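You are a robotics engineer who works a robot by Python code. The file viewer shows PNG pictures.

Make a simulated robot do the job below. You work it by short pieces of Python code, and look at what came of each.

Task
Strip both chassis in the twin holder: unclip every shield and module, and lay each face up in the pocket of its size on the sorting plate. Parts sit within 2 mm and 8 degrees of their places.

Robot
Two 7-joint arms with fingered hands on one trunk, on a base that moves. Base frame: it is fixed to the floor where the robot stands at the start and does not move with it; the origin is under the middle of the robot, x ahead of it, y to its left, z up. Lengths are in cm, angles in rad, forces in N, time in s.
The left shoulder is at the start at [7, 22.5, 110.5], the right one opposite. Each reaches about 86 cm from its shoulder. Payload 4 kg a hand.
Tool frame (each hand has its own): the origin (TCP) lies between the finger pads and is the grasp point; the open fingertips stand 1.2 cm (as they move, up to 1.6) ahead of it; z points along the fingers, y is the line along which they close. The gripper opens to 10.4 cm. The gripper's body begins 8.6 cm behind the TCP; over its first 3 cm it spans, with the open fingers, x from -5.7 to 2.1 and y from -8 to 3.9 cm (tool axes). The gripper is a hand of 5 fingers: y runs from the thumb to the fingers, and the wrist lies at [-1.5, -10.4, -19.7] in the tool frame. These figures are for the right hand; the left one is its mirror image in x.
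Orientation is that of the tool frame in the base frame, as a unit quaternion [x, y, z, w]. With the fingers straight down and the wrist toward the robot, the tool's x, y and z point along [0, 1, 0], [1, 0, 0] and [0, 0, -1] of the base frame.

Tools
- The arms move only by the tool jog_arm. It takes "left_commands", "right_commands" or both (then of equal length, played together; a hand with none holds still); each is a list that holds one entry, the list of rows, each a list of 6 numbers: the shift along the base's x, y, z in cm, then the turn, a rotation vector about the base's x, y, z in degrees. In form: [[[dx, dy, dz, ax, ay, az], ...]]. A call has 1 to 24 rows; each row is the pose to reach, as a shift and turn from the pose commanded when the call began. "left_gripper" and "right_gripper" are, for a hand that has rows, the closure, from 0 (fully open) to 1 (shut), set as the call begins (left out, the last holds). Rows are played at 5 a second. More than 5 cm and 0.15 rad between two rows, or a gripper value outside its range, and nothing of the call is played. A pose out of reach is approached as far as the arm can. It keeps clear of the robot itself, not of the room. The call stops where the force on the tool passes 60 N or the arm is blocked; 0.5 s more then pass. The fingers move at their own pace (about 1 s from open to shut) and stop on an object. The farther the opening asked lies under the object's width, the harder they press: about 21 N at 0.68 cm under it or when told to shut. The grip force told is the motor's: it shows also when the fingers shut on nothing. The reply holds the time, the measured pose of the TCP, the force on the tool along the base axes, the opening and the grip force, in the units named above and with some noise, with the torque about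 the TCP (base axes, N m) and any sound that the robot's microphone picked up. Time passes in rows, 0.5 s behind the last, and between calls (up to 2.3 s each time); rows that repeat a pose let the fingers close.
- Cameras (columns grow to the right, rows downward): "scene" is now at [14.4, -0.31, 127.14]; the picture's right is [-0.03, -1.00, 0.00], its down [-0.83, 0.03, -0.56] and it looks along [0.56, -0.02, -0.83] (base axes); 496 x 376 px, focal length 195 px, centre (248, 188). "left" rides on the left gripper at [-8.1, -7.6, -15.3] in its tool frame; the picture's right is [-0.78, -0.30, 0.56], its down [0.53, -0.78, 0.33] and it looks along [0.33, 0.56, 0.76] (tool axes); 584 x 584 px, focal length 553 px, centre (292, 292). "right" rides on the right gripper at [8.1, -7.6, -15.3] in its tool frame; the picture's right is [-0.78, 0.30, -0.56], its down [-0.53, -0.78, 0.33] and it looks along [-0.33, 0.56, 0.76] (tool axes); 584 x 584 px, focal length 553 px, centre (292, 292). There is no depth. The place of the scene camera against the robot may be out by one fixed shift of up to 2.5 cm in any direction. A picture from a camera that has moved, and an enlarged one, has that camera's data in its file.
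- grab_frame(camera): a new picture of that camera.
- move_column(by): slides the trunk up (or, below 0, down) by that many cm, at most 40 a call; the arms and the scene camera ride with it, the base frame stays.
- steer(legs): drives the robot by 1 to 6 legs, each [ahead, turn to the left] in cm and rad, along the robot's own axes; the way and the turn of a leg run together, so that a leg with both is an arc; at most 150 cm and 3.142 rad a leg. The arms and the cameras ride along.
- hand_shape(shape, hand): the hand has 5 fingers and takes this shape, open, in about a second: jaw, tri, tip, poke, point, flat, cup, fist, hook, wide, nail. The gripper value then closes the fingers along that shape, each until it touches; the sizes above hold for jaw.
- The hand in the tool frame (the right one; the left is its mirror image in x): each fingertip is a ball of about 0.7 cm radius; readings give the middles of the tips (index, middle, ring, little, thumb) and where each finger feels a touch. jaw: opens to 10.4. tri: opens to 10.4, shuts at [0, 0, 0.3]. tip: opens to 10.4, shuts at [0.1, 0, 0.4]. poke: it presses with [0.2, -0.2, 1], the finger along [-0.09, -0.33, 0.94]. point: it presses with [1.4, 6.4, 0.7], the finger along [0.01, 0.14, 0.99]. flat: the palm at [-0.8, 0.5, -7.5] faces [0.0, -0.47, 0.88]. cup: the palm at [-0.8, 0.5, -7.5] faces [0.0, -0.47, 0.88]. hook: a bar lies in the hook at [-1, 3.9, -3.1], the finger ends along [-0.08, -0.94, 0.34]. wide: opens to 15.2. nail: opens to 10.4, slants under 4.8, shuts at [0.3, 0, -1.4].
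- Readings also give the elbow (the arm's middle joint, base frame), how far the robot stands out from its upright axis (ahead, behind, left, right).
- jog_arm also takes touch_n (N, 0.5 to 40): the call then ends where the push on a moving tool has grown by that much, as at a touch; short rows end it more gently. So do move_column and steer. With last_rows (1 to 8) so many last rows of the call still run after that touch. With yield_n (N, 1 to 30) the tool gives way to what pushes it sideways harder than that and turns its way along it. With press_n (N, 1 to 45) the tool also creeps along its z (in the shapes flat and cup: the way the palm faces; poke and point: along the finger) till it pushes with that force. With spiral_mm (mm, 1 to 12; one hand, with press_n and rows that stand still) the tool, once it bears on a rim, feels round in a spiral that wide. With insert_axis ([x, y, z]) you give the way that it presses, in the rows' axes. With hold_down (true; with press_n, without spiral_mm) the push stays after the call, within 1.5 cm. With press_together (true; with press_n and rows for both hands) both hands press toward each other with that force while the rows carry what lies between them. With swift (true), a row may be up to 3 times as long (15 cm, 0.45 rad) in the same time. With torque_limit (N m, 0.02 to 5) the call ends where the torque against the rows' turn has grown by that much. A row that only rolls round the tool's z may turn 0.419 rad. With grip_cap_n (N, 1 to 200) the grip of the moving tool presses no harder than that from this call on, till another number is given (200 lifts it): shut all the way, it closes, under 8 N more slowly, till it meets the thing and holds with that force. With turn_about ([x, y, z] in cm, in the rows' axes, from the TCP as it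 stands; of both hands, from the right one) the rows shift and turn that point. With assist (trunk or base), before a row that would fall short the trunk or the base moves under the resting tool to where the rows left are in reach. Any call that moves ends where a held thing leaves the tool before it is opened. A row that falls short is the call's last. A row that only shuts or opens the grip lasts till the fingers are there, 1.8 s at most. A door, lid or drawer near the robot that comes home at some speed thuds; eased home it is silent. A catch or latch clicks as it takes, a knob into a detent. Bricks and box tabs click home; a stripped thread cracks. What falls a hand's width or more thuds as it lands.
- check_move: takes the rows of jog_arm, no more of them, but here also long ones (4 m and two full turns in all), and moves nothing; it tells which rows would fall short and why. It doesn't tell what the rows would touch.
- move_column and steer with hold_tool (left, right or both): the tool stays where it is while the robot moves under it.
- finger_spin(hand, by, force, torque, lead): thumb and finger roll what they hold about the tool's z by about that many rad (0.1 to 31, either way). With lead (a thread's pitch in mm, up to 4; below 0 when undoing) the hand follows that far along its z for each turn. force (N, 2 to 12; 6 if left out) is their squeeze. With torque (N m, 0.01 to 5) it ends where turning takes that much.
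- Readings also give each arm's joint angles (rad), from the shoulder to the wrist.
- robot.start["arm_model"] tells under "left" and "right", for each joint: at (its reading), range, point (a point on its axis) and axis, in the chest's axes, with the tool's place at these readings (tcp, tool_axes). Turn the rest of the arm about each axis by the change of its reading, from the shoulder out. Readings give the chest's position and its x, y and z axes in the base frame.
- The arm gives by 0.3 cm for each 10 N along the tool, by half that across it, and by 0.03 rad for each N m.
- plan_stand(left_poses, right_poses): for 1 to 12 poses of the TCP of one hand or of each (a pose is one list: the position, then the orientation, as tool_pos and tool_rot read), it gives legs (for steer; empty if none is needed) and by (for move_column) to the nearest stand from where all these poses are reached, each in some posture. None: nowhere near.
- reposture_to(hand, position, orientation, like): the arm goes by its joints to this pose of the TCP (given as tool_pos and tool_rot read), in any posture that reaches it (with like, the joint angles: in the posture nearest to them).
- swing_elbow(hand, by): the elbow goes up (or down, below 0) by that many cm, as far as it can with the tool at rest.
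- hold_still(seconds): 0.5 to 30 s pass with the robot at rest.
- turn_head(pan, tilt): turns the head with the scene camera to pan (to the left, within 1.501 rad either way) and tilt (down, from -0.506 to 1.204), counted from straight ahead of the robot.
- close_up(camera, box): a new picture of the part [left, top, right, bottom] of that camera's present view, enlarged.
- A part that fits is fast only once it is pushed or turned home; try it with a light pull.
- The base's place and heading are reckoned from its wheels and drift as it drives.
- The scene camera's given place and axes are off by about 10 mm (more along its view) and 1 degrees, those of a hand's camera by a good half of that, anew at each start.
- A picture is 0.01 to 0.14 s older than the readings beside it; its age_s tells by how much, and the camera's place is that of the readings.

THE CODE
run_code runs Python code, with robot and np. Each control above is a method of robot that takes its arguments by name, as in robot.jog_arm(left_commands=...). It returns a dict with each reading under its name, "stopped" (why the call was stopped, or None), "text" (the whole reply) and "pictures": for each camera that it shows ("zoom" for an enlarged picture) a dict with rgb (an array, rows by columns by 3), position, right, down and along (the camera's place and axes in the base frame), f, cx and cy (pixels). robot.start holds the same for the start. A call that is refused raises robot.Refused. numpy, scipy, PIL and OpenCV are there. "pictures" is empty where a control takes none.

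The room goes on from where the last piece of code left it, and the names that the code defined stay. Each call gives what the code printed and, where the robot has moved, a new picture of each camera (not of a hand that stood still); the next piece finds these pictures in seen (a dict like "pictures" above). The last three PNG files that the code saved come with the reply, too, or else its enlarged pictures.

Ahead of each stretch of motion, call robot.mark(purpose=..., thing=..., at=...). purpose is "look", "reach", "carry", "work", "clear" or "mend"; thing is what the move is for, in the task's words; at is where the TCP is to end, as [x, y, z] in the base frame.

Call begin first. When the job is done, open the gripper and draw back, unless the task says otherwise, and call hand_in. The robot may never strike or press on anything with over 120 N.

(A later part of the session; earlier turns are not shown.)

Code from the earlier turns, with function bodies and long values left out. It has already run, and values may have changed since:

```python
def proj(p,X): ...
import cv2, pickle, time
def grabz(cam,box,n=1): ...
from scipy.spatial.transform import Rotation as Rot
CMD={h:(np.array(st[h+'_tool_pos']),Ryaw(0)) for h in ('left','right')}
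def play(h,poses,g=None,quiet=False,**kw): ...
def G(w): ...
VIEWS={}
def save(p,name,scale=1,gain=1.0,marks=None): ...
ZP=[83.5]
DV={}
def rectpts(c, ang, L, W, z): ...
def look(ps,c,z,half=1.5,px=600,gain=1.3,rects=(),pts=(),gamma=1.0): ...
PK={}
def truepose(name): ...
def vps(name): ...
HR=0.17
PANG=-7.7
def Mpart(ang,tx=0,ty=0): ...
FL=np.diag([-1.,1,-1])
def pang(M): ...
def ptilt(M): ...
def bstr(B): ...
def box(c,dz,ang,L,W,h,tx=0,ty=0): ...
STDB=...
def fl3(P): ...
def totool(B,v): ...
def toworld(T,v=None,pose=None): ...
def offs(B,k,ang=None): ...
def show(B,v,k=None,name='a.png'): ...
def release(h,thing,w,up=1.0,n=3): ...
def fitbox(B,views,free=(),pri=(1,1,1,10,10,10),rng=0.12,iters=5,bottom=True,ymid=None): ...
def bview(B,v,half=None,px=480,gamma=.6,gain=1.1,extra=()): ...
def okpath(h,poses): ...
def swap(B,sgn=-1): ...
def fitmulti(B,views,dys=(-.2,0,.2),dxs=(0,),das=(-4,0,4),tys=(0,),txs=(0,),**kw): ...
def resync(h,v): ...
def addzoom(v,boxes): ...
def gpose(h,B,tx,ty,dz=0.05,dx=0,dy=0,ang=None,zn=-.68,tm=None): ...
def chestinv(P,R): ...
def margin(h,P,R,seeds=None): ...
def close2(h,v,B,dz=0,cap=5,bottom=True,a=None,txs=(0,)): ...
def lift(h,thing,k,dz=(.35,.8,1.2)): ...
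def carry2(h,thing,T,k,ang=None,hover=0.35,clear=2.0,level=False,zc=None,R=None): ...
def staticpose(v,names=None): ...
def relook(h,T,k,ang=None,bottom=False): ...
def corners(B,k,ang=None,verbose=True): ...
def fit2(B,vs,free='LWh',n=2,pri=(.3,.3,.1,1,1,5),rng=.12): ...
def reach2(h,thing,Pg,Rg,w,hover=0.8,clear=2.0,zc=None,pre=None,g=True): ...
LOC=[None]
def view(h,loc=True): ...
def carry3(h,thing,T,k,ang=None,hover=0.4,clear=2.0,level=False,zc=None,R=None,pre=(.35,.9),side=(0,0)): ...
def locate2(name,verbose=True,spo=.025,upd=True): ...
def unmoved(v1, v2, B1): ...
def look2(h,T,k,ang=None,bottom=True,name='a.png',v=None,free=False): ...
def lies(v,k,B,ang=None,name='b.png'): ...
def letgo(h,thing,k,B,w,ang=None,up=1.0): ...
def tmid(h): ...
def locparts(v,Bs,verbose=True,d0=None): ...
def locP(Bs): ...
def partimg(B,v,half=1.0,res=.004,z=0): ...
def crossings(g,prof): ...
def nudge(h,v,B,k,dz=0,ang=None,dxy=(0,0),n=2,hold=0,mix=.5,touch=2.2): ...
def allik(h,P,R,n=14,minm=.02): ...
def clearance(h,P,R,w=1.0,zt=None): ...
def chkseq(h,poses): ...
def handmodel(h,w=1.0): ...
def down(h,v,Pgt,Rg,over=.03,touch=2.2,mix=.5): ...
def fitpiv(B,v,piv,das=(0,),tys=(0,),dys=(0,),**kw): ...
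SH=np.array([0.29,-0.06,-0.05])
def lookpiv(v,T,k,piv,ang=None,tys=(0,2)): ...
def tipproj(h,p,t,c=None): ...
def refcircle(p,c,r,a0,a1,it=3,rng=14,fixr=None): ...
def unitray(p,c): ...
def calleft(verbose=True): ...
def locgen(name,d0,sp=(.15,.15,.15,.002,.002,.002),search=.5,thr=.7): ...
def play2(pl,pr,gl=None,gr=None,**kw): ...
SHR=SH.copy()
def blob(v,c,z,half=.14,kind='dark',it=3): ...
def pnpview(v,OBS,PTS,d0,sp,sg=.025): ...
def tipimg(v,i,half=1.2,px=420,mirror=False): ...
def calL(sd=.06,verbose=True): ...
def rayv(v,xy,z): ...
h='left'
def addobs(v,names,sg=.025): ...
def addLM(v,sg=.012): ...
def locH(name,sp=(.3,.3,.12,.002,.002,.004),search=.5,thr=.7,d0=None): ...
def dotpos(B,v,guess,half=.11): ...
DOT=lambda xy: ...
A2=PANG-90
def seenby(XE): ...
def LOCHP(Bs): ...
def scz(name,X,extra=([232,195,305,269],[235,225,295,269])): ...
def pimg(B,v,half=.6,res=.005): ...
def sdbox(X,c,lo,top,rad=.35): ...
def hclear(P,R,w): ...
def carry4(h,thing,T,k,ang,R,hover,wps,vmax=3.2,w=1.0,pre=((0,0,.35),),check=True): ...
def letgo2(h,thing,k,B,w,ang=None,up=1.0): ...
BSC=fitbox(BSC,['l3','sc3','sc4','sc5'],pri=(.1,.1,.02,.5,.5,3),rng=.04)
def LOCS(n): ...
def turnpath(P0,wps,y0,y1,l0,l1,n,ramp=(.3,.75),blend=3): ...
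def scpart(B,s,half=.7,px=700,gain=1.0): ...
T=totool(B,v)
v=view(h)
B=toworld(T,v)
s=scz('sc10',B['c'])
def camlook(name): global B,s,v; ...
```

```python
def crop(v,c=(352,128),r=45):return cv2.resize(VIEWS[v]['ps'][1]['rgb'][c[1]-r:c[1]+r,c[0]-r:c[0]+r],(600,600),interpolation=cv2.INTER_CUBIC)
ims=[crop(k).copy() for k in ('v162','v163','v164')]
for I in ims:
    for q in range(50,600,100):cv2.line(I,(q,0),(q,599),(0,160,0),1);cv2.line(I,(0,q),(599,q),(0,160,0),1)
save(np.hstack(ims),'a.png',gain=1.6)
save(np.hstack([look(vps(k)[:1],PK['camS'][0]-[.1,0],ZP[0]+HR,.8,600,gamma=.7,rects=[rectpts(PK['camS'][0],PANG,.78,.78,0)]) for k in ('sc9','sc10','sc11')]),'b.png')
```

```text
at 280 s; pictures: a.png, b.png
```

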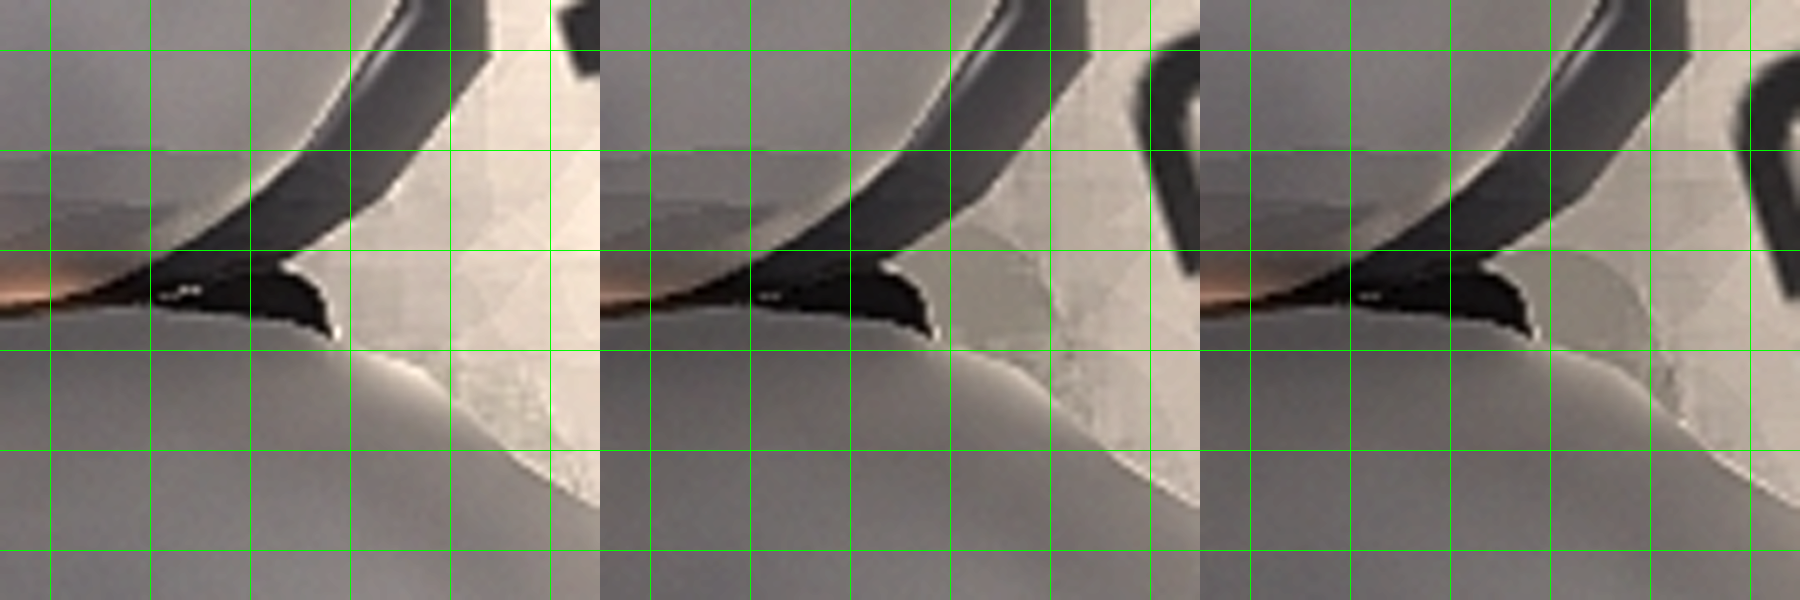

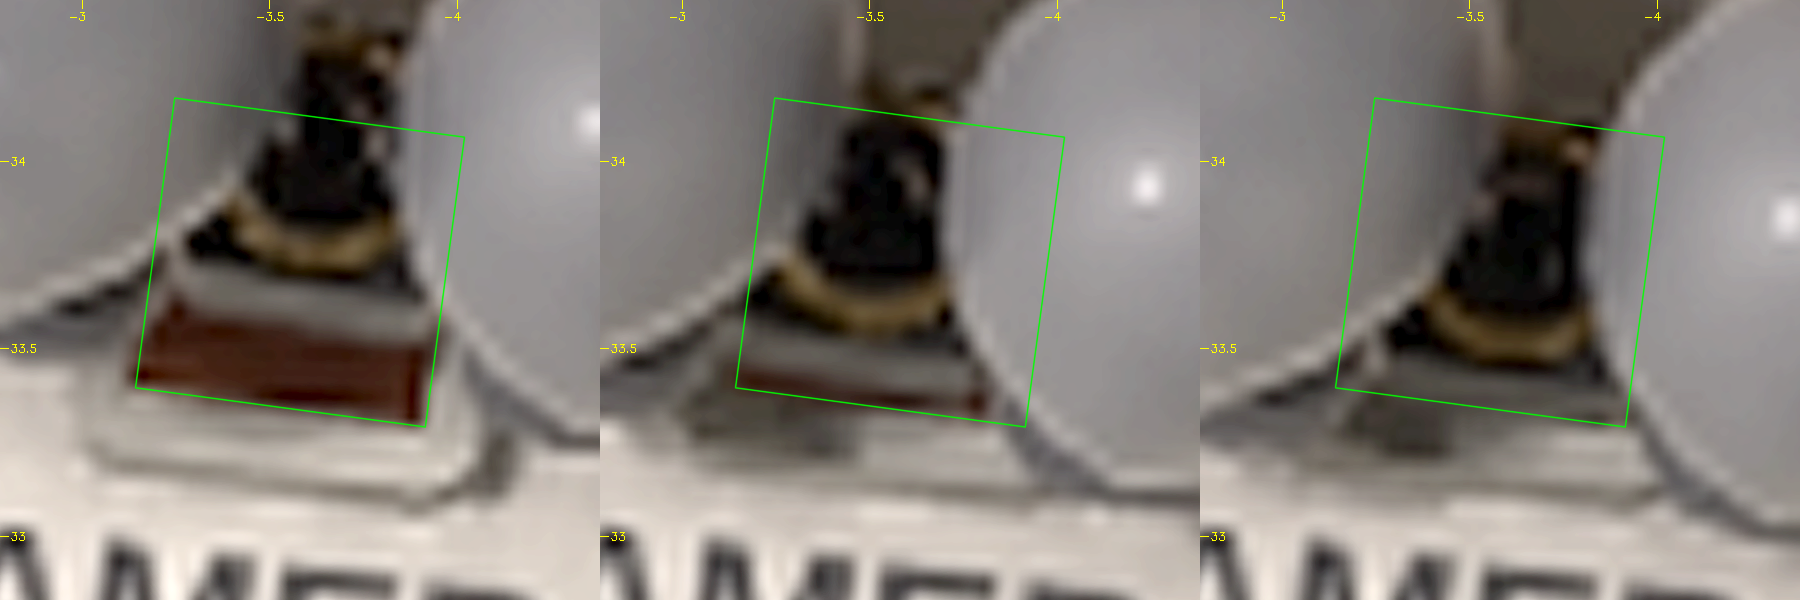

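```python
SH[:]=[.22,-.125,.07]
nudge(h,v,B,'camS',dz=-.07,ang=A2,n=2,hold=1,mix=.4,dxy=(-.02,-.005))
camlook('sc12')
ims=[crop(k).copy() for k in ('v164',v)]
for I in ims:
    for q in range(50,600,100):cv2.line(I,(q,0),(q,599),(0,160,0),1);cv2.line(I,(0,q),(599,q),(0,160,0),1)
save(np.hstack([np.clip(np.hstack(ims)*1.6,0,255).astype(np.uint8),look(vps(s)[:1],PK['camS'][0]-[.1,0],ZP[0]+HR,.8,600,gamma=.7,rects=[rectpts(PK['camS'][0],PANG,.78,.78,0)])]),'b.png')
```

```text
off pocket [-0.049 -0.037] turn 0.07 bottom over rim -0.065
t 280.8 stop None P [33.02 -3.61 84.33] cmd-err [-0.103 -0.017  0.049] rot-err [0.04 0.18 0.08] F [0.3, 0.6, -0.1] w 0.15 gf 4.7 tips [-0.38, 0.7, -1.33] [-0.29, -1.08, -1.51] q [0.991, 0.431, -1.484, 1.689, 1.721, -1.073, -0.478]
   | left_touch: [[0.04, 0.21, -0.76], -, -, -, [0.08, -0.45, -0.77]]
   | left joints allow a turn about the tool's z of: [2.618, -3.316]
v165 n 10 0 med 0.0010 P [33.321 -3.675 84.362] yaw -96.05 vs cmd [ 0.198 -0.082  0.08 ] [0.1  0.06 0.14] dv [ 0.339 -0.02  -0.008] po [ 0.265 -0.077]
c [33.711 -3.539 85.07 ] (top-plate 0.350) ang -97.62 tilt [-0.  -1.9] L 0.700 W 0.700 h 0.320 q 0.00 n 0 sdz 0.000
   off pocket [-0.03   0.041] turn 0.08 bottom over rim -0.140
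   corners (-1+1) 0.075 0.077 z-0.152 | (-1-1) 0.076 0.003 z-0.152 | (+1+1) 0.005 0.076 z-0.129 | (+1-1) 0.004 0.004 z-0.128 worst 0.033
sc12 24 5 med 0.003 [ 0.189 -0.082 -0.064] [ 0.006 -0.104  0.01 ]
at 281 s; pictures: scene, a.png, b.png
```

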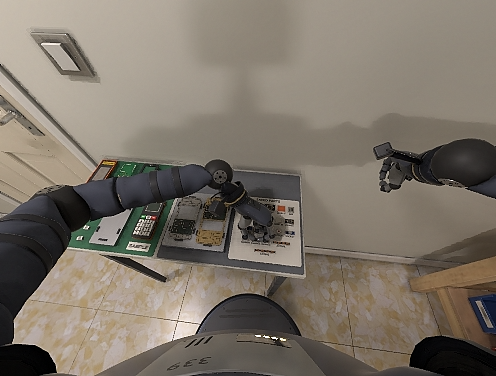

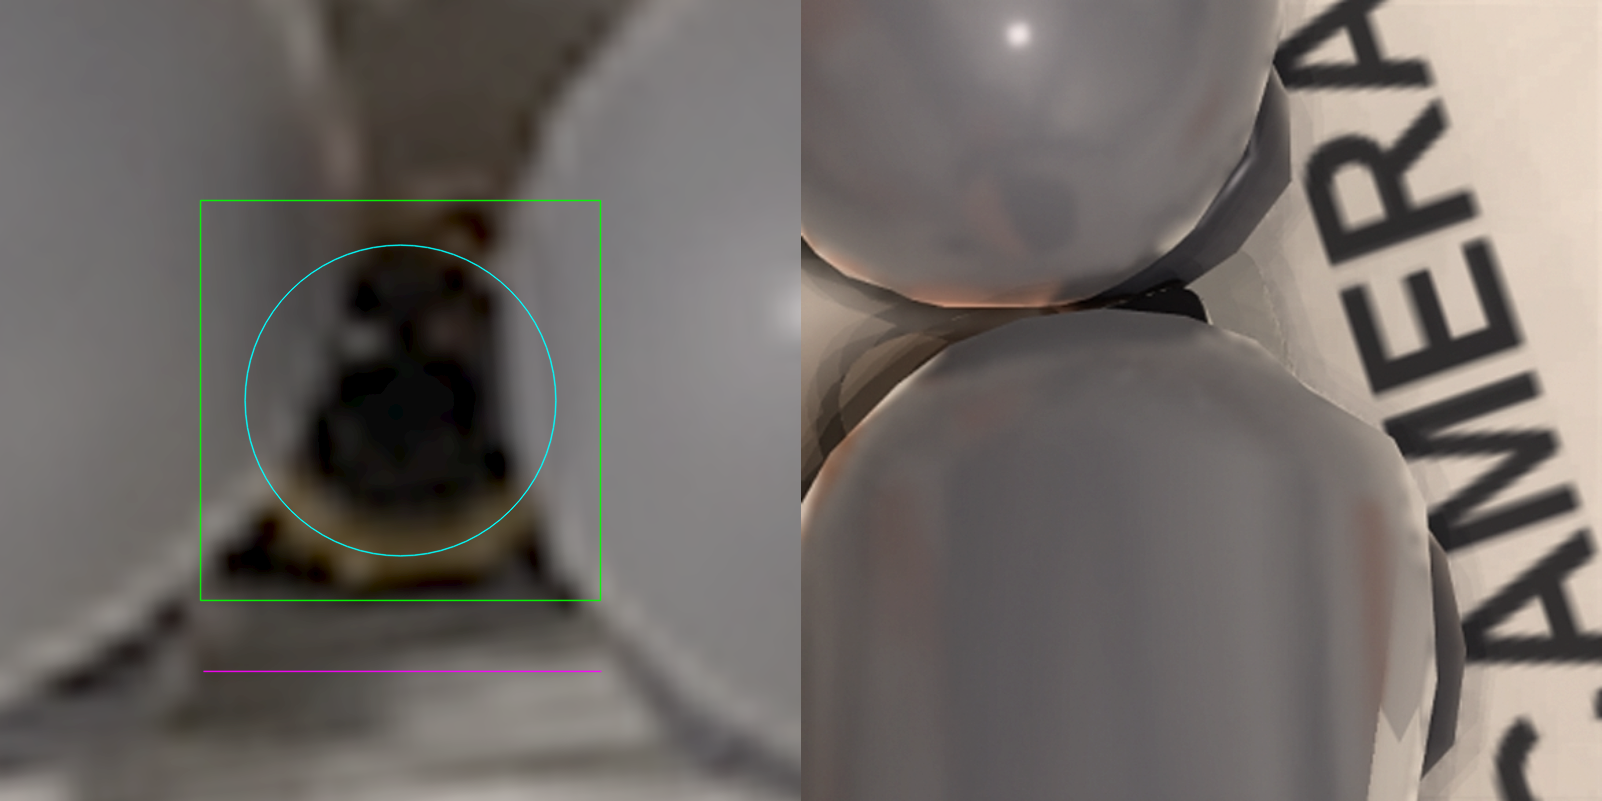

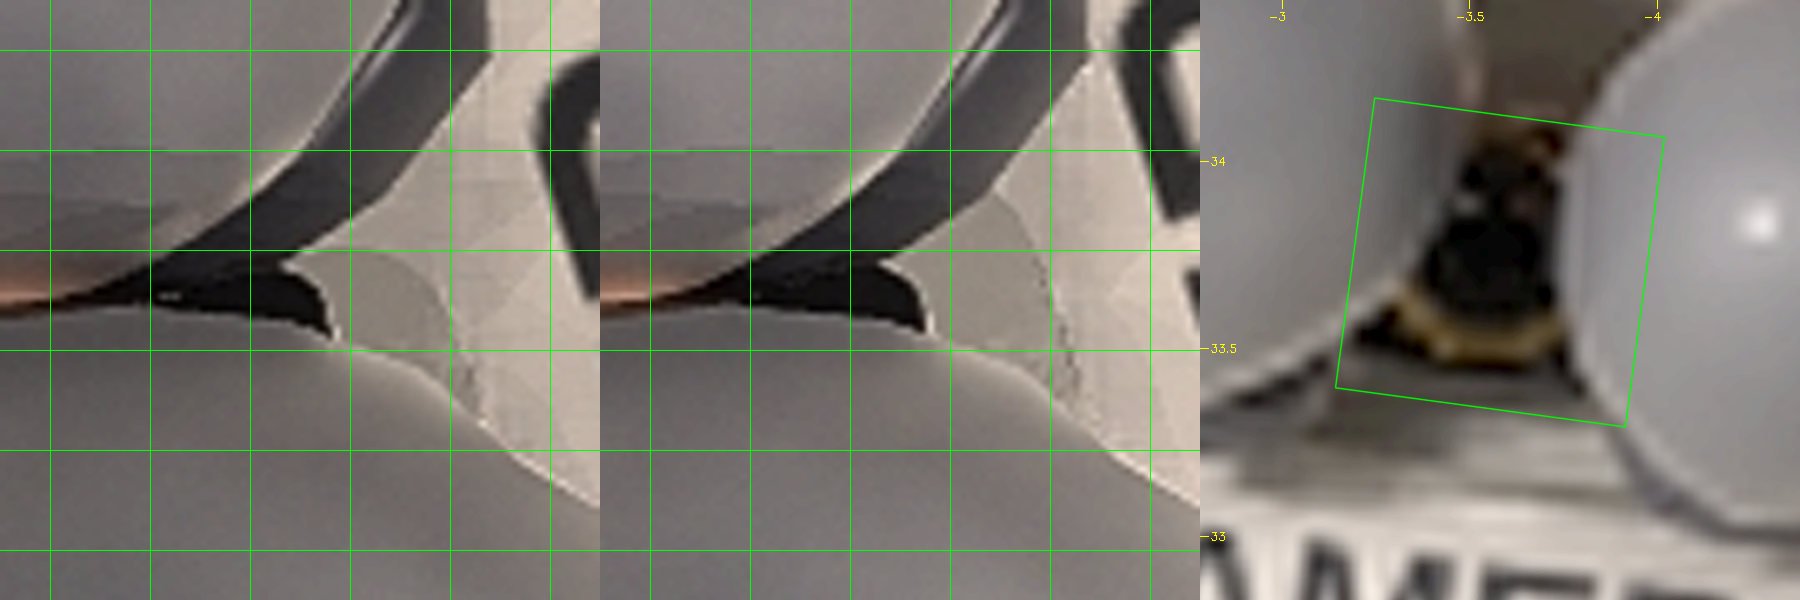

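```python
release(h,'small camera module',.65,up=1.2)
v=view(h);Bf=box(PK['camS'][0],.32,A2,.7,.7,.32)
s=scz('sc13',Bf['c']);VIEWS[s]['ps'][0]=grabz('scene',[240,222,280,252],6)
save(np.hstack([scpart(Bf,s,px=800),bview(Bf,v,half=1.0,px=801)]),'a.png')
```

```text
t 282.7 stop None P [33.1  -3.59 85.61] cmd-err [-0.023  0.003  0.129] rot-err [ 0.05 -0.05  0.19] F [-1.3, -0.2, 0.0] w 0.7 gf 0.1 tips [-0.32, 1.12, -1.28] [-0.29, -1.08, -1.51] q [1.009, 0.44, -1.473, 1.716, 1.724, -1.086, -0.452]
   | left joints allow a turn about the tool's z of: [2.618, -3.491]
v166 n 11 0 med 0.0013 P [33.285 -3.62  85.62 ] yaw -96.05 vs cmd [ 0.162 -0.028  0.139] [0.08 0.01 0.15] dv [ 0.337 -0.13   0.107] po [ 0.265 -0.077]
sc13 22 6 med 0.003 [ 0.193 -0.085 -0.068] [ 0.003 -0.102  0.007]
at 283 s; pictures: scene, left, a.png
```

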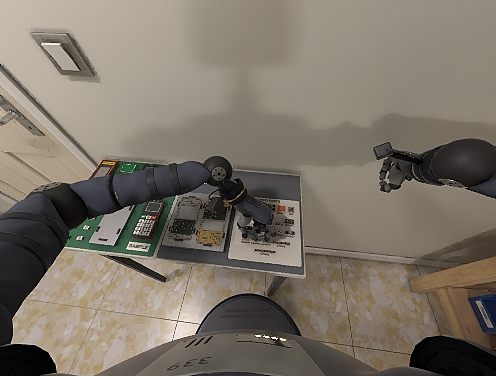

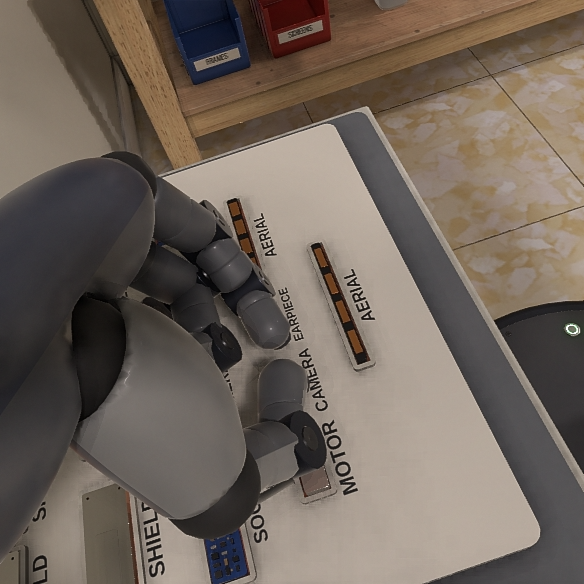

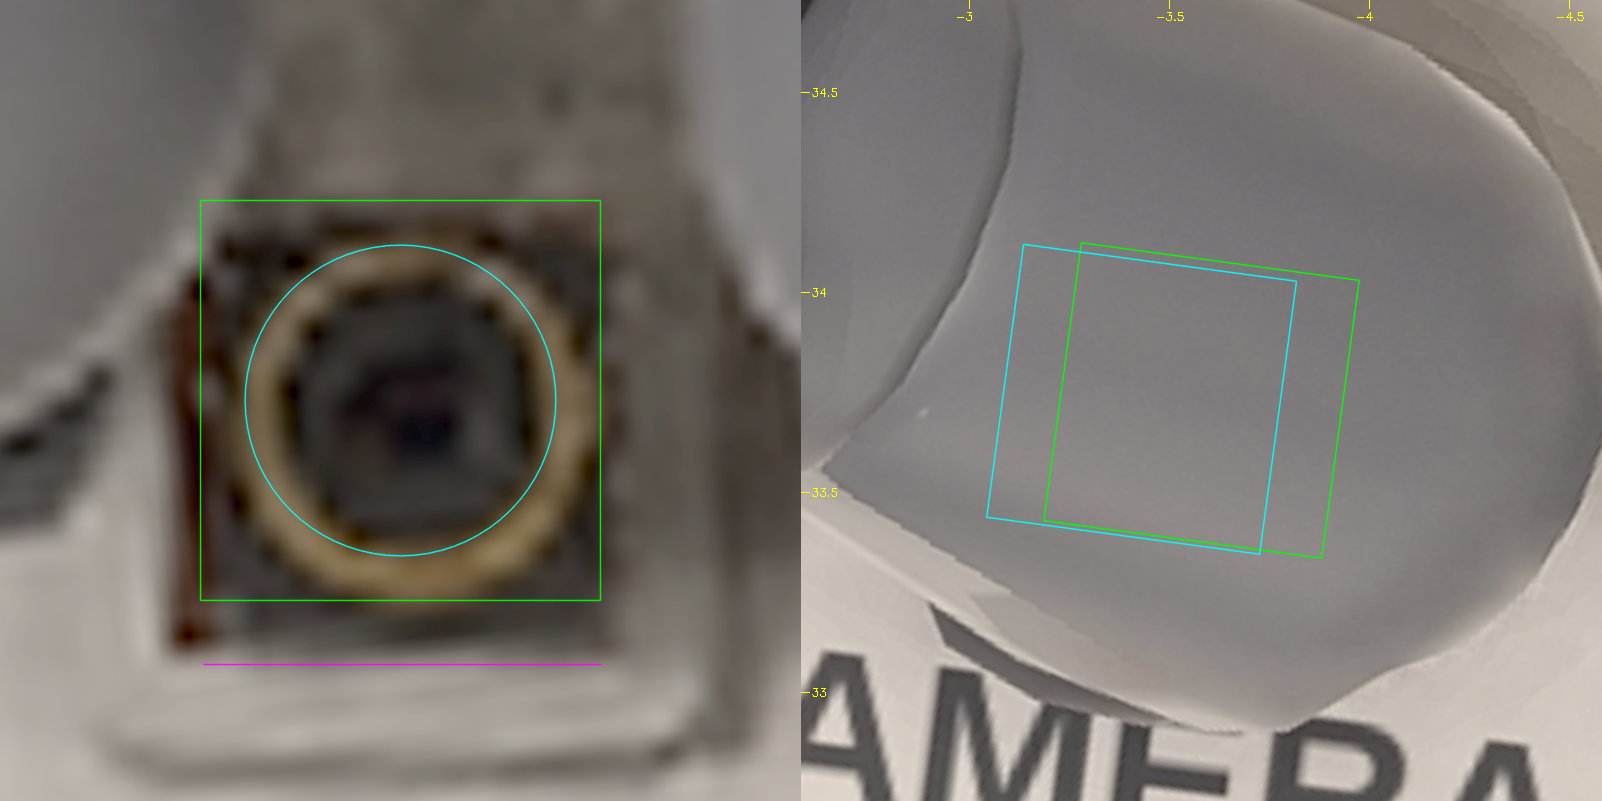

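```python
print(bstr(BSC))
for hh,angs,sg in (('right',(-62,-68,-74),1),):
    for psi in angs:
        for lam in (22,27):
            for dx in (0,-.4*sg):
                Pg,Rg=gpose(hh,BSC,0,sg*lam,dz=.06,dx=dx,zn=-.7,tm=[-0.06*sg,-0.05],ang=psi);Pg2,_=gpose(hh,BSC,0,sg*lam,dz=.06,dx=-dx,zn=-.7,tm=[-0.06*sg,-0.05],ang=psi)
                print(hh,psi,lam,dx,[float(c) for c in clearance(hh,Pg,Rg,2.2)],[float(c) for c in clearance(hh,Pg2,Rg,2.2)])
            print('   ',margin(hh,Pg-SHR,Rg),allik(hh,Pg-SHR,Rg) if lam==27 else '')
```

```text
c [60.156 15.145 84.489] (top-plate -0.231) ang -54.68 tilt [-0.2  0.4] L 2.300 W 1.900 h 0.260 q 0.99 n 795 sdz 0.011
right -62 22 0 [-0.12, 2.0, 0.92, 4.0] [-0.12, 2.0, 0.92, 4.0]
right -62 22 -0.4 [-0.41, 2.0, 0.92, 4.0] [0.17, 2.0, 0.91, 4.0]
    (np.float64(-1.08), array([ 1.1 , -0.4 , -1.58,  0.71, -2.71,  1.51, -0.69])) 
right -62 27 0 [0.05, 2.0, 0.57, 5.0] [0.05, 2.0, 0.57, 5.0]
right -62 27 -0.4 [-0.24, 2.0, 0.57, 5.0] [0.34, 2.0, 0.56, 5.0]
    (np.float64(-0.42), array([ 1.08, -0.4 , -1.59,  0.72, -2.77,  1.5 , -0.61])) []
right -68 22 0 [0.35, 2.0, 0.92, 4.0] [0.35, 2.0, 0.92, 4.0]
right -68 22 -0.4 [0.06, 2.0, 0.92, 4.0] [0.64, 2.0, 0.91, 4.0]
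    (np.float64(-2.0), array([ 1.11, -0.4 , -1.57,  0.71, -2.69,  1.55, -0.61])) 
right -68 27 0 [0.43, 1.0, 0.57, 5.0] [0.43, 1.0, 0.57, 5.0]
right -68 27 -0.4 [0.14, 1.0, 0.57, 5.0] [0.72, 1.0, 0.56, 5.0]
    (np.float64(-1.41), array([ 1.08, -0.4 , -1.58,  0.73, -2.77,  1.54, -0.54])) []
right -74 22 0 [0.71, 1.0, 0.92, 4.0] [0.71, 1.0, 0.92, 4.0]
right -74 22 -0.4 [0.42, 1.0, 0.92, 4.0] [1.0, 1.0, 0.91, 4.0]
    (np.float64(-2.9), array([ 1.11, -0.4 , -1.57,  0.71, -2.66,  1.58, -0.54])) 
right -74 27 0 [0.77, 1.0, 0.57, 5.0] [0.77, 1.0, 0.57, 5.0]
right -74 27 -0.4 [0.48, 1.0, 0.57, 5.0] [1.06, 1.0, 0.56, 5.0]
    (np.float64(-2.38), array([ 1.08, -0.4 , -1.57,  0.73, -2.74,  1.58, -0.47])) []
at 283 s; pictures: none, as the robot has not moved
```

```python
BC2=swap(dict(BSC,c=np.r_[BSC['c'][:2],84.50],M=Mpart(-54.7)),1);print(bstr(BC2),BC2['feat'])
for psi in (42,46,50):
    for lam in (20,24,27):
        Pg,Rg=gpose(h,BC2,0,-lam,dz=.07,dx=-.42,zn=-.7,tm=[0.08,-0.06],ang=psi)
        print(psi,lam,[float(c) for c in clearance(h,Pg,Rg,2.5)],margin(h,Pg-SH,Rg,seeds=[np.array([.65,.41,-.93,1.6,0,-1.67,1.8])]))
print(margin(h,np.array([43.7,-11.7,84.4]),Mpart(A2,0,-14)@FL),clearance(h,np.array([43.9,-11.9,84.4]),Mpart(A2,0,-20)@FL,2))
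```

```text
c [60.156 15.145 84.5  ] (top-plate -0.220) ang 35.30 tilt [ 0. -0.] L 1.900 W 2.300 h 0.260 q 0.99 n 795 sdz 0.011 [(np.float64(-0.75), np.float64(0.95), 0.085, 0.085, 0), (np.float64(0.75), np.float64(0.95), 0.085, 0.085, 0), (np.float64(0.75), np.float64(-0.95), 0.085, 0.085, 0)]
42 20 [-0.3, 2.0, 1.02, 4.0] (np.float64(0.59), array([ 0.64,  0.51, -0.93,  1.69,  0.13, -1.41,  1.73]))
42 24 [-0.17, 2.0, 0.81, 5.0] (np.float64(0.66), array([ 0.57,  0.51, -0.87,  1.72,  0.09, -1.35,  1.73]))
42 27 [-0.07, 2.0, 0.59, 5.0] (np.float64(0.71), array([ 0.55,  0.52, -0.86,  1.73,  0.08, -1.3 ,  1.77]))
46 20 [0.01, 2.0, 1.02, 4.0] (np.float64(0.55), array([ 0.68,  0.51, -1.  ,  1.68,  0.14, -1.46,  1.83]))
46 24 [0.15, 2.0, 0.81, 5.0] (np.float64(0.6), array([ 0.6 ,  0.5 , -0.91,  1.71,  0.07, -1.4 ,  1.82]))
46 27 [0.25, 2.0, 0.59, 5.0] (np.float64(0.65), array([ 0.57,  0.51, -0.89,  1.73,  0.05, -1.35,  1.84]))
50 20 [0.32, 2.0, 1.02, 4.0] (np.float64(0.5), array([ 0.7 ,  0.49, -1.02,  1.67,  0.13, -1.51,  1.9 ]))
50 24 [0.46, 1.0, 0.81, 5.0] (np.float64(0.55), array([ 0.63,  0.49, -0.95,  1.7 ,  0.06, -1.46,  1.9 ]))
50 27 [0.49, 1.0, 0.59, 5.0] (np.float64(0.6), array([ 0.59,  0.5 , -0.93,  1.72,  0.04, -1.41,  1.93]))
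(np.float64(0.53), array([ 1.14,  0.13, -1.52,  1.26,  1.76, -1.03, -0.69])) (np.float64(2.14), 20, np.float64(1.74), 4)
at 283 s; pictures: none, as the robot has not moved
```

```python
SH[:]=[.34,-.22,.08]
Pg,Rg=gpose(h,BC2,0,-24,dz=.07,dx=-.42,zn=-.7,tm=[0.08,-0.06],ang=50);Hh=Pg-SH+[-.3,0,1.0]
P0,R0_=CMD[h];y0=pang(R0_@FL);l0=ptilt(R0_@FL)[1];print(y0,l0)
poses=turnpath(P0,[np.r_[P0[:2]+[1.2,1.0],ZP[0]+2.4],np.r_[Hh[:2]+[-3,-1.5],ZP[0]+2.2],Hh],y0,50,l0,-24,20,ramp=(.2,.65));poses+=[poses[-1]]
dense=[(a[0]*(1-f)+b[0]*f,b[1]) for a,b in zip([CMD[h]]+poses,poses) for f in (.5,1)]
mx=max(np.linalg.norm(Rot.from_matrix(b[1]@a[1].T).as_rotvec()) for a,b in zip([CMD[h]]+poses,poses))
ok,t=okpath(h,poses);cw=[clearance(h,P+SH,R,2.5) for P,R in dense];hc=[hclear(P+SH,R,2.5)[0] for P,R in dense]
print(len(poses),mx,ok,t,'\nwall',[float(c[0]) for c in cw],'\nmat',[float(c[2]) for c in cw],'\nholder',hc)
if ok and mx<.15 and min(c[0] for c in cw)>.5 and min(hc)>.8:
    robot.mark(purpose='reach',thing='last shield',at=fl3(Pg-SH))
    r=play(h,poses,g=G(2.5))
    LOC[0]=locP([BC2])
    v=view(h);P,R=truepose(v);show(BC2,v)
```

```text
-96.19346974061318 -25.5
21 0.14416335953160073 True every row is in reach 
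wall [12.27, 12.04, 12.58, 12.04, 13.17, 12.5, 13.75, 13.07, 12.76, 12.09, 11.9, 11.22, 11.18, 10.5, 10.59, 9.91, 10.01, 9.33, 8.69, 8.01, 7.47, 6.79, 6.34, 5.66, 5.31, 4.63, 4.36, 3.68, 3.49, 2.81, 2.67, 1.98, 1.9, 1.21, 1.39, 0.93, 1.09, 0.81, 0.85, 0.75, 0.75, 0.75] 
mat [2.91, 3.27, 3.64, 4.01, 4.1, 4.18, 4.18, 4.18, 4.18, 4.17, 4.17, 4.17, 4.17, 4.16, 4.16, 4.15, 4.15, 4.14, 4.14, 4.14, 4.14, 4.13, 4.13, 4.12, 4.12, 4.12, 4.12, 4.11, 4.1, 4.09, 3.97, 3.84, 3.51, 3.17, 2.8, 2.42, 2.2, 1.97, 1.89, 1.81, 1.81, 1.81] 
holder [3.61, 3.55, 3.25, 3.08, 2.73, 2.46, 2.25, 2.12, 2.08, 1.96, 1.89, 1.8, 1.8, 1.79, 1.79, 1.69, 1.71, 1.77, 1.76, 1.75, 1.75, 1.74, 1.73, 1.82, 1.87, 2.0, 2.04, 2.23, 2.61, 2.93, 3.2, 3.5, 3.97, 4.34, 4.38, 4.54, 4.43, 4.56, 4.54, 4.59, 4.59, 4.59]
t 287.0 stop None P [59.39 15.42 84.72] cmd-err [-0.196 -0.104  0.097] rot-err [ 0.25 -0.05 -0.01] F [-0.3, 0.3, 0.5] w 2.55 gf 0.0 tips [-0.2, 1.98, -1.39] [-0.12, -1.96, -1.44] q [0.707, 0.545, -1.054, 1.738, 0.133, -1.482, 1.979]
   | left joints allow a turn about the tool's z of: [6.283, -1.571]
v167 P [59.889 15.224 84.705] vs cmd [ 0.302 -0.3    0.082] dv [ 0.514 -0.2    0.001] [(1.0, array([-0.   ,  0.001,  0.   ]))]
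at 287 s; pictures: scene, left, a.png
```

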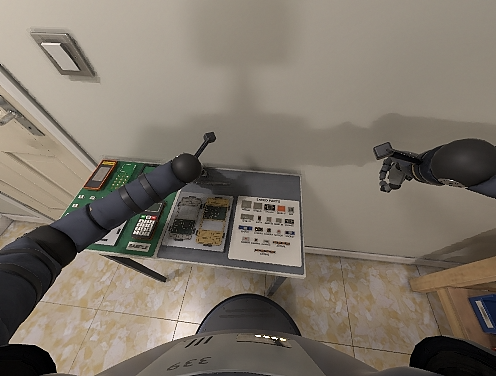

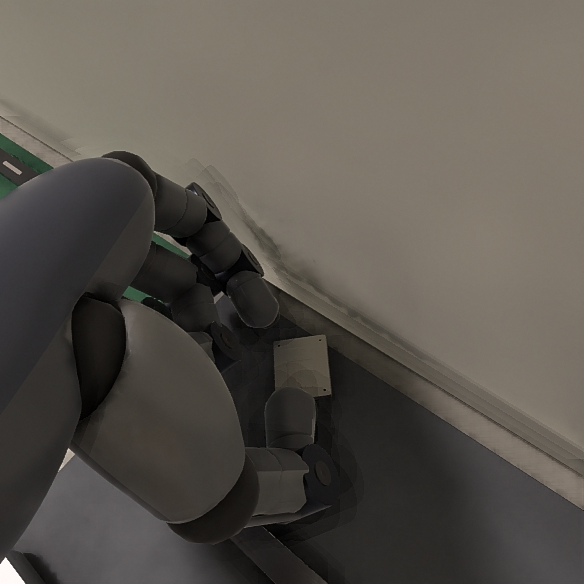

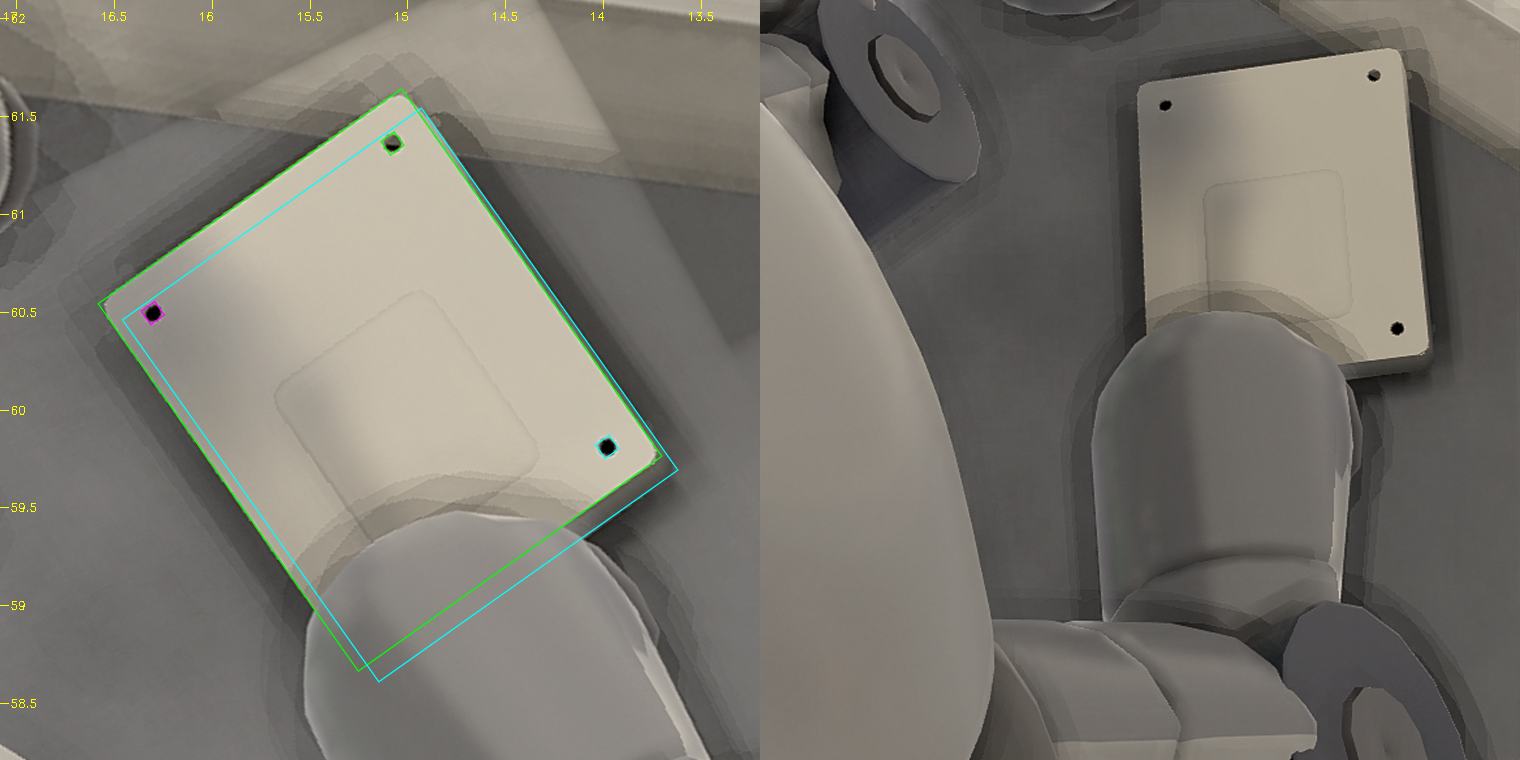

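```python
SH[:]=[.33,-.25,.09]
v,r=down(h,v,Pg-[0,0,.01],Rg,over=0.01,mix=.4)
P,R=truepose(v);print(clearance(h,P,R,2.5));T=totool(BC2,v);print(T['c']-.2*T['M'][:,2]-.42*T['M'][:,0]);show(BC2,v)
```

```text
t 288.3 stop None P [59.74 15.52 83.72] cmd-err [-0.168 -0.054  0.124] rot-err [ 0.06  0.02 -0.16] F [0.2, 0.3, 0.2] w 2.55 gf 0.0 tips [-0.2, 1.98, -1.39] [-0.12, -1.96, -1.44] q [0.709, 0.541, -1.073, 1.705, 0.129, -1.449, 1.991]
   | left joints allow a turn about the tool's z of: [6.283, -1.745]
v168 P [60.206 15.274 83.672] vs cmd [ 0.299 -0.3    0.075] dv [ 0.471 -0.159  0.041] [(0.97, array([-0.,  0.,  0.]))]
vs goal [-0.02  -0.03  -0.022]
(np.float64(0.46), 1, np.float64(0.79), 5)
[ 0.076 -0.024 -0.721]
at 288 s; pictures: scene, left, a.png
```

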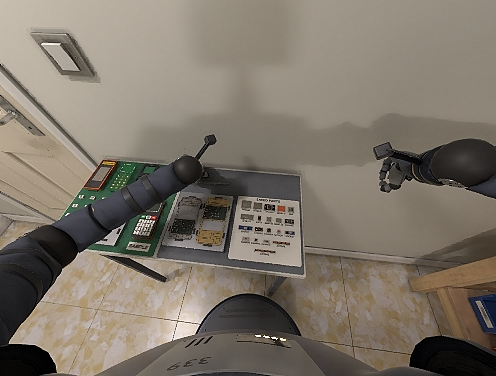

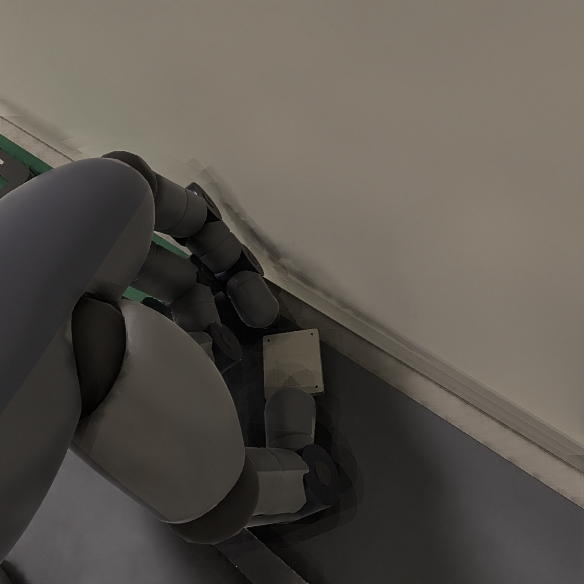

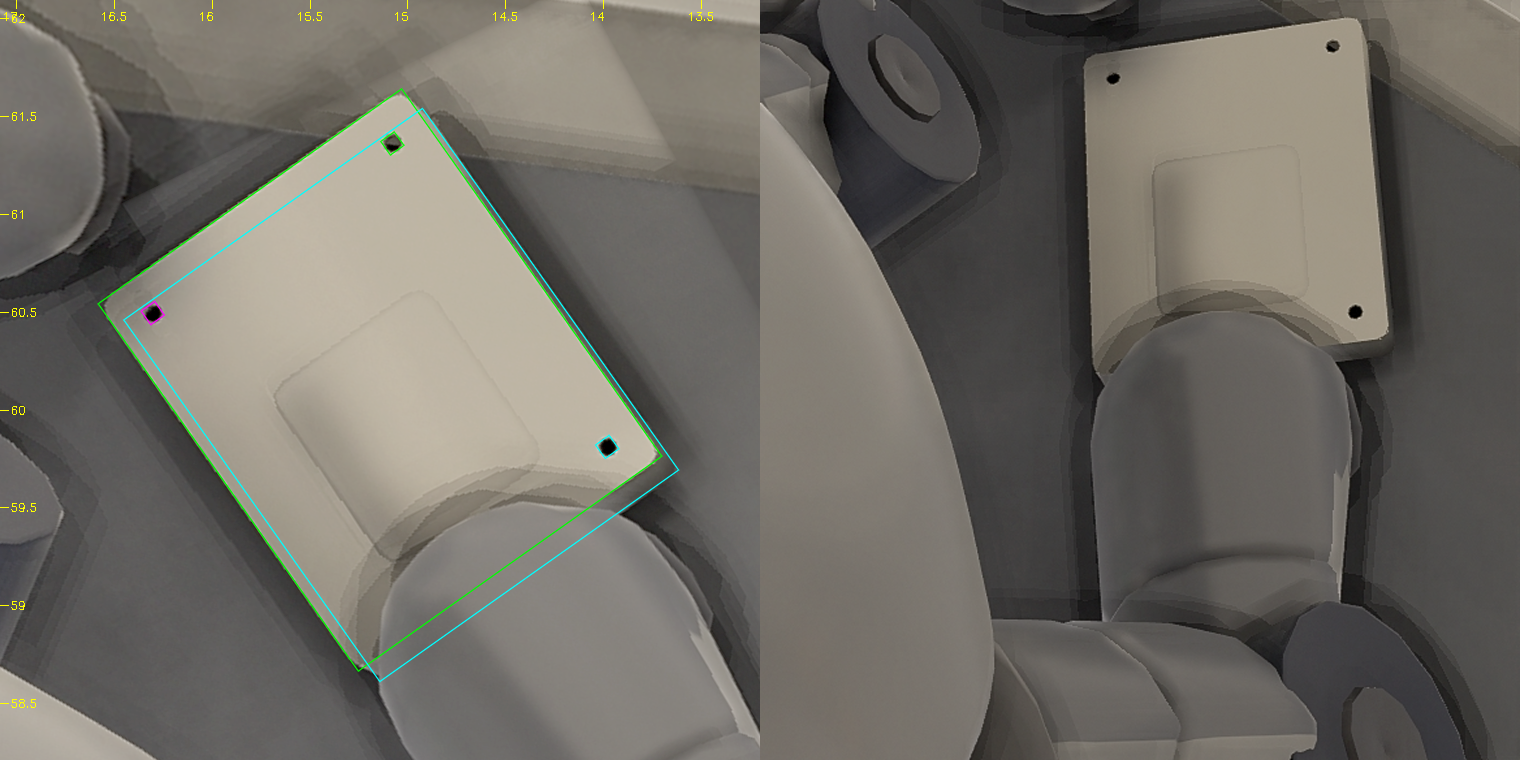

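```python
P,R=CMD[h];play(h,[(P,R)]*4,g=1.0,grip_cap_n=5)
vA=v;LOC[0]=lambda n:(DV.__setitem__(n,DV[vA].copy()),DV[n].__setitem__(slice(0,3),DV[n][:3]+truepose(vA)[0]-truepose(n)[0]))
v=view(h)
best=None
for da in (0,5,10,15):
    for ty in (0,-5):
        f=fitpiv(BC2,v,np.array([-.42,0,-.2]),das=(da,),tys=(ty,),dys=(-.1,0,.1),pri=(.2,.2,.03,3,5,6),rng=.09,bottom=False)
        if best is None or f['q']*f['n']>best['q']*best['n']:best=f
B=fitbox(best,[v],pri=(.2,.2,.03,3,5,6),rng=.04);print(bstr(B));T=totool(B,v);print(T['c'],ptilt(FL@T['M']));show(B,v)
```

```text
t 289.8 stop None P [59.8  15.52 83.66] cmd-err [-0.108 -0.054  0.064] rot-err [ 0.16 -0.02 -0.14] F [-0.5, 0.2, 0.5] w 1.67 gf 5.0 tips [-0.28, 1.64, -1.34] [-0.35, -1.8, -1.52] q [0.71, 0.543, -1.073, 1.707, 0.129, -1.45, 1.991]
   | left_mean force: [-0.12, -0.12, 0.13]
   | left_touch: [[0.1, 1.09, -0.73], -, -, -, [0.17, -1.17, -0.68]]
   | right_mean force: [-0.08, -0.04, -0.05]
   | left joints allow a turn about the tool's z of: [6.283, -1.745]
c [60.277 15.056 84.52 ] (top-plate -0.200) ang 52.95 tilt [ 6.1 -0.4] L 1.900 W 2.300 h 0.260 q 0.77 n 92 sdz 0.028
[-0.523 -0.118 -0.696] [ 6.7 23.6]
at 290 s; pictures: scene, left, a.png
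```

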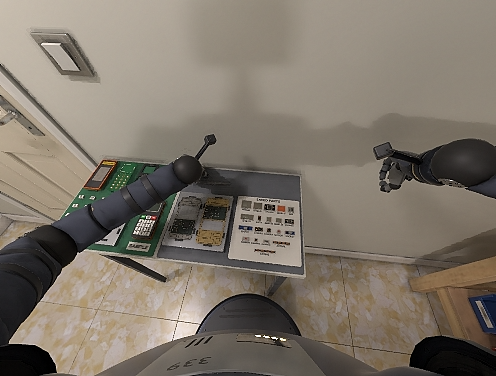

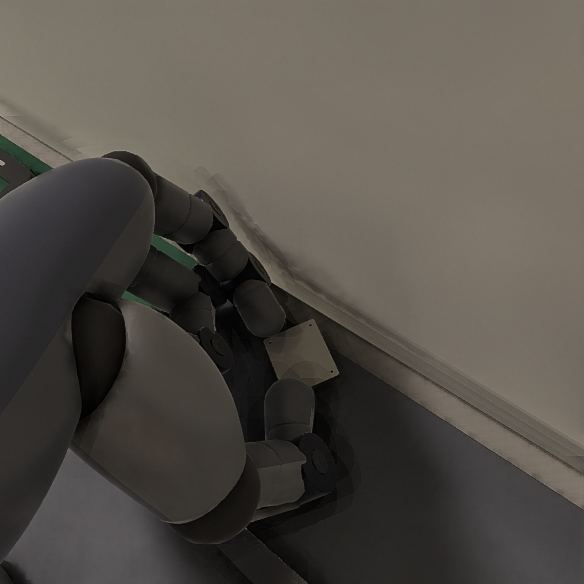

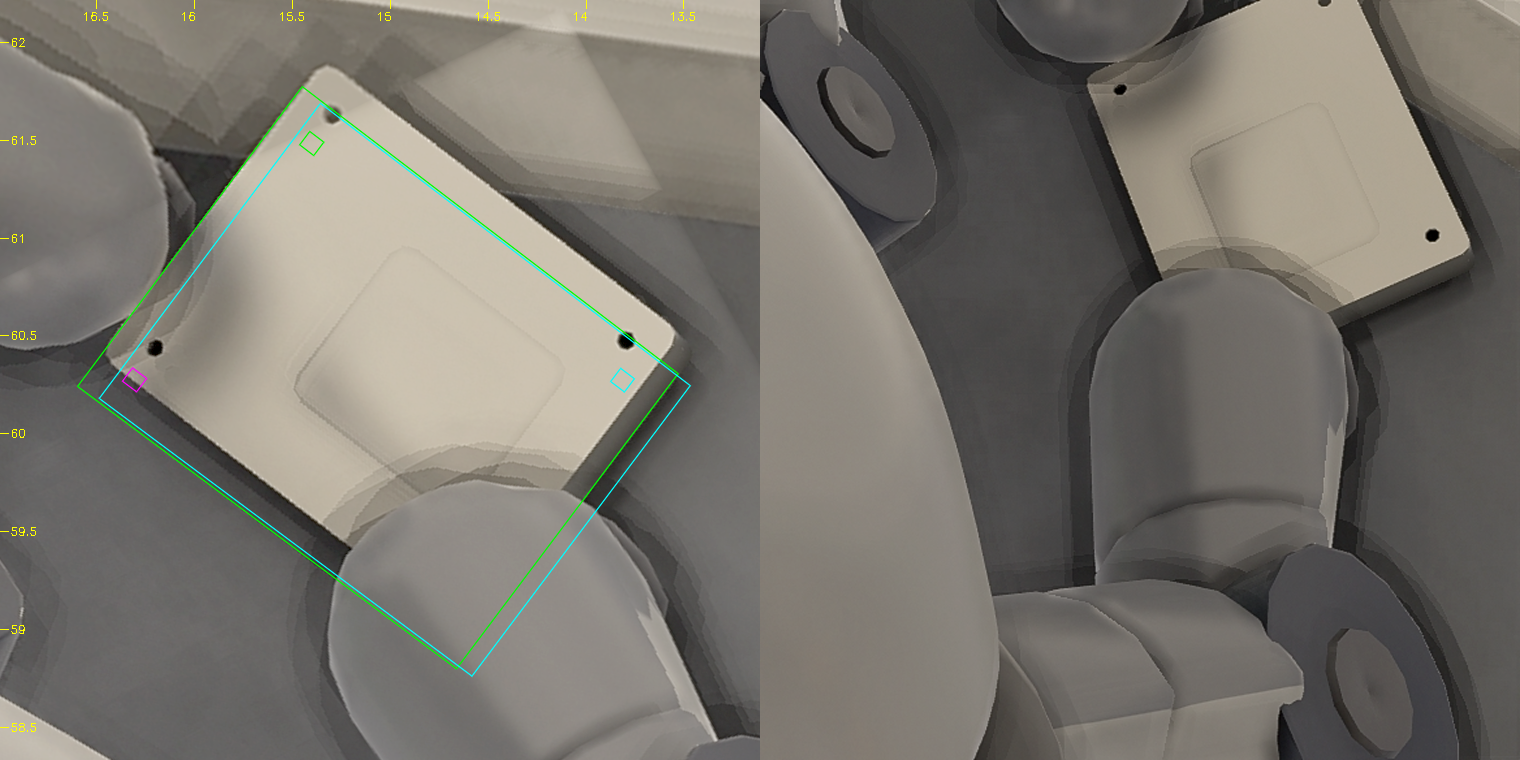

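```python
STDB['left'].append([250,305,350,405]);addzoom(v,[[250,305,350,405]])
D=np.array([[60.44,16.2],[61.63,15.29],[60.48,13.8]]);c0=(D[0]+D[2])/2;a0=np.degrees(np.arctan2(*(D[1]-D[2])[::-1]))
B=fitmulti(dict(BC2,c=np.r_[c0,84.52],M=Mpart(a0)),[v],dys=(0,),das=(0,),tys=(0,-4),pri=(.2,.2,.03,3,5,6),rng=.05);print(bstr(B));T=totool(B,v);print(T['c'],ptilt(FL@T['M']));show(B,v)
```

```text
c [60.466 15.01  84.502] (top-plate -0.218) ang 52.50 tilt [-0.1 -0.5] L 1.900 W 2.300 h 0.260 q 0.99 n 190 sdz 0.021
[-0.675 -0.031 -0.609] [ 0.8 23.5]
at 290 s; pictures: a.png
```

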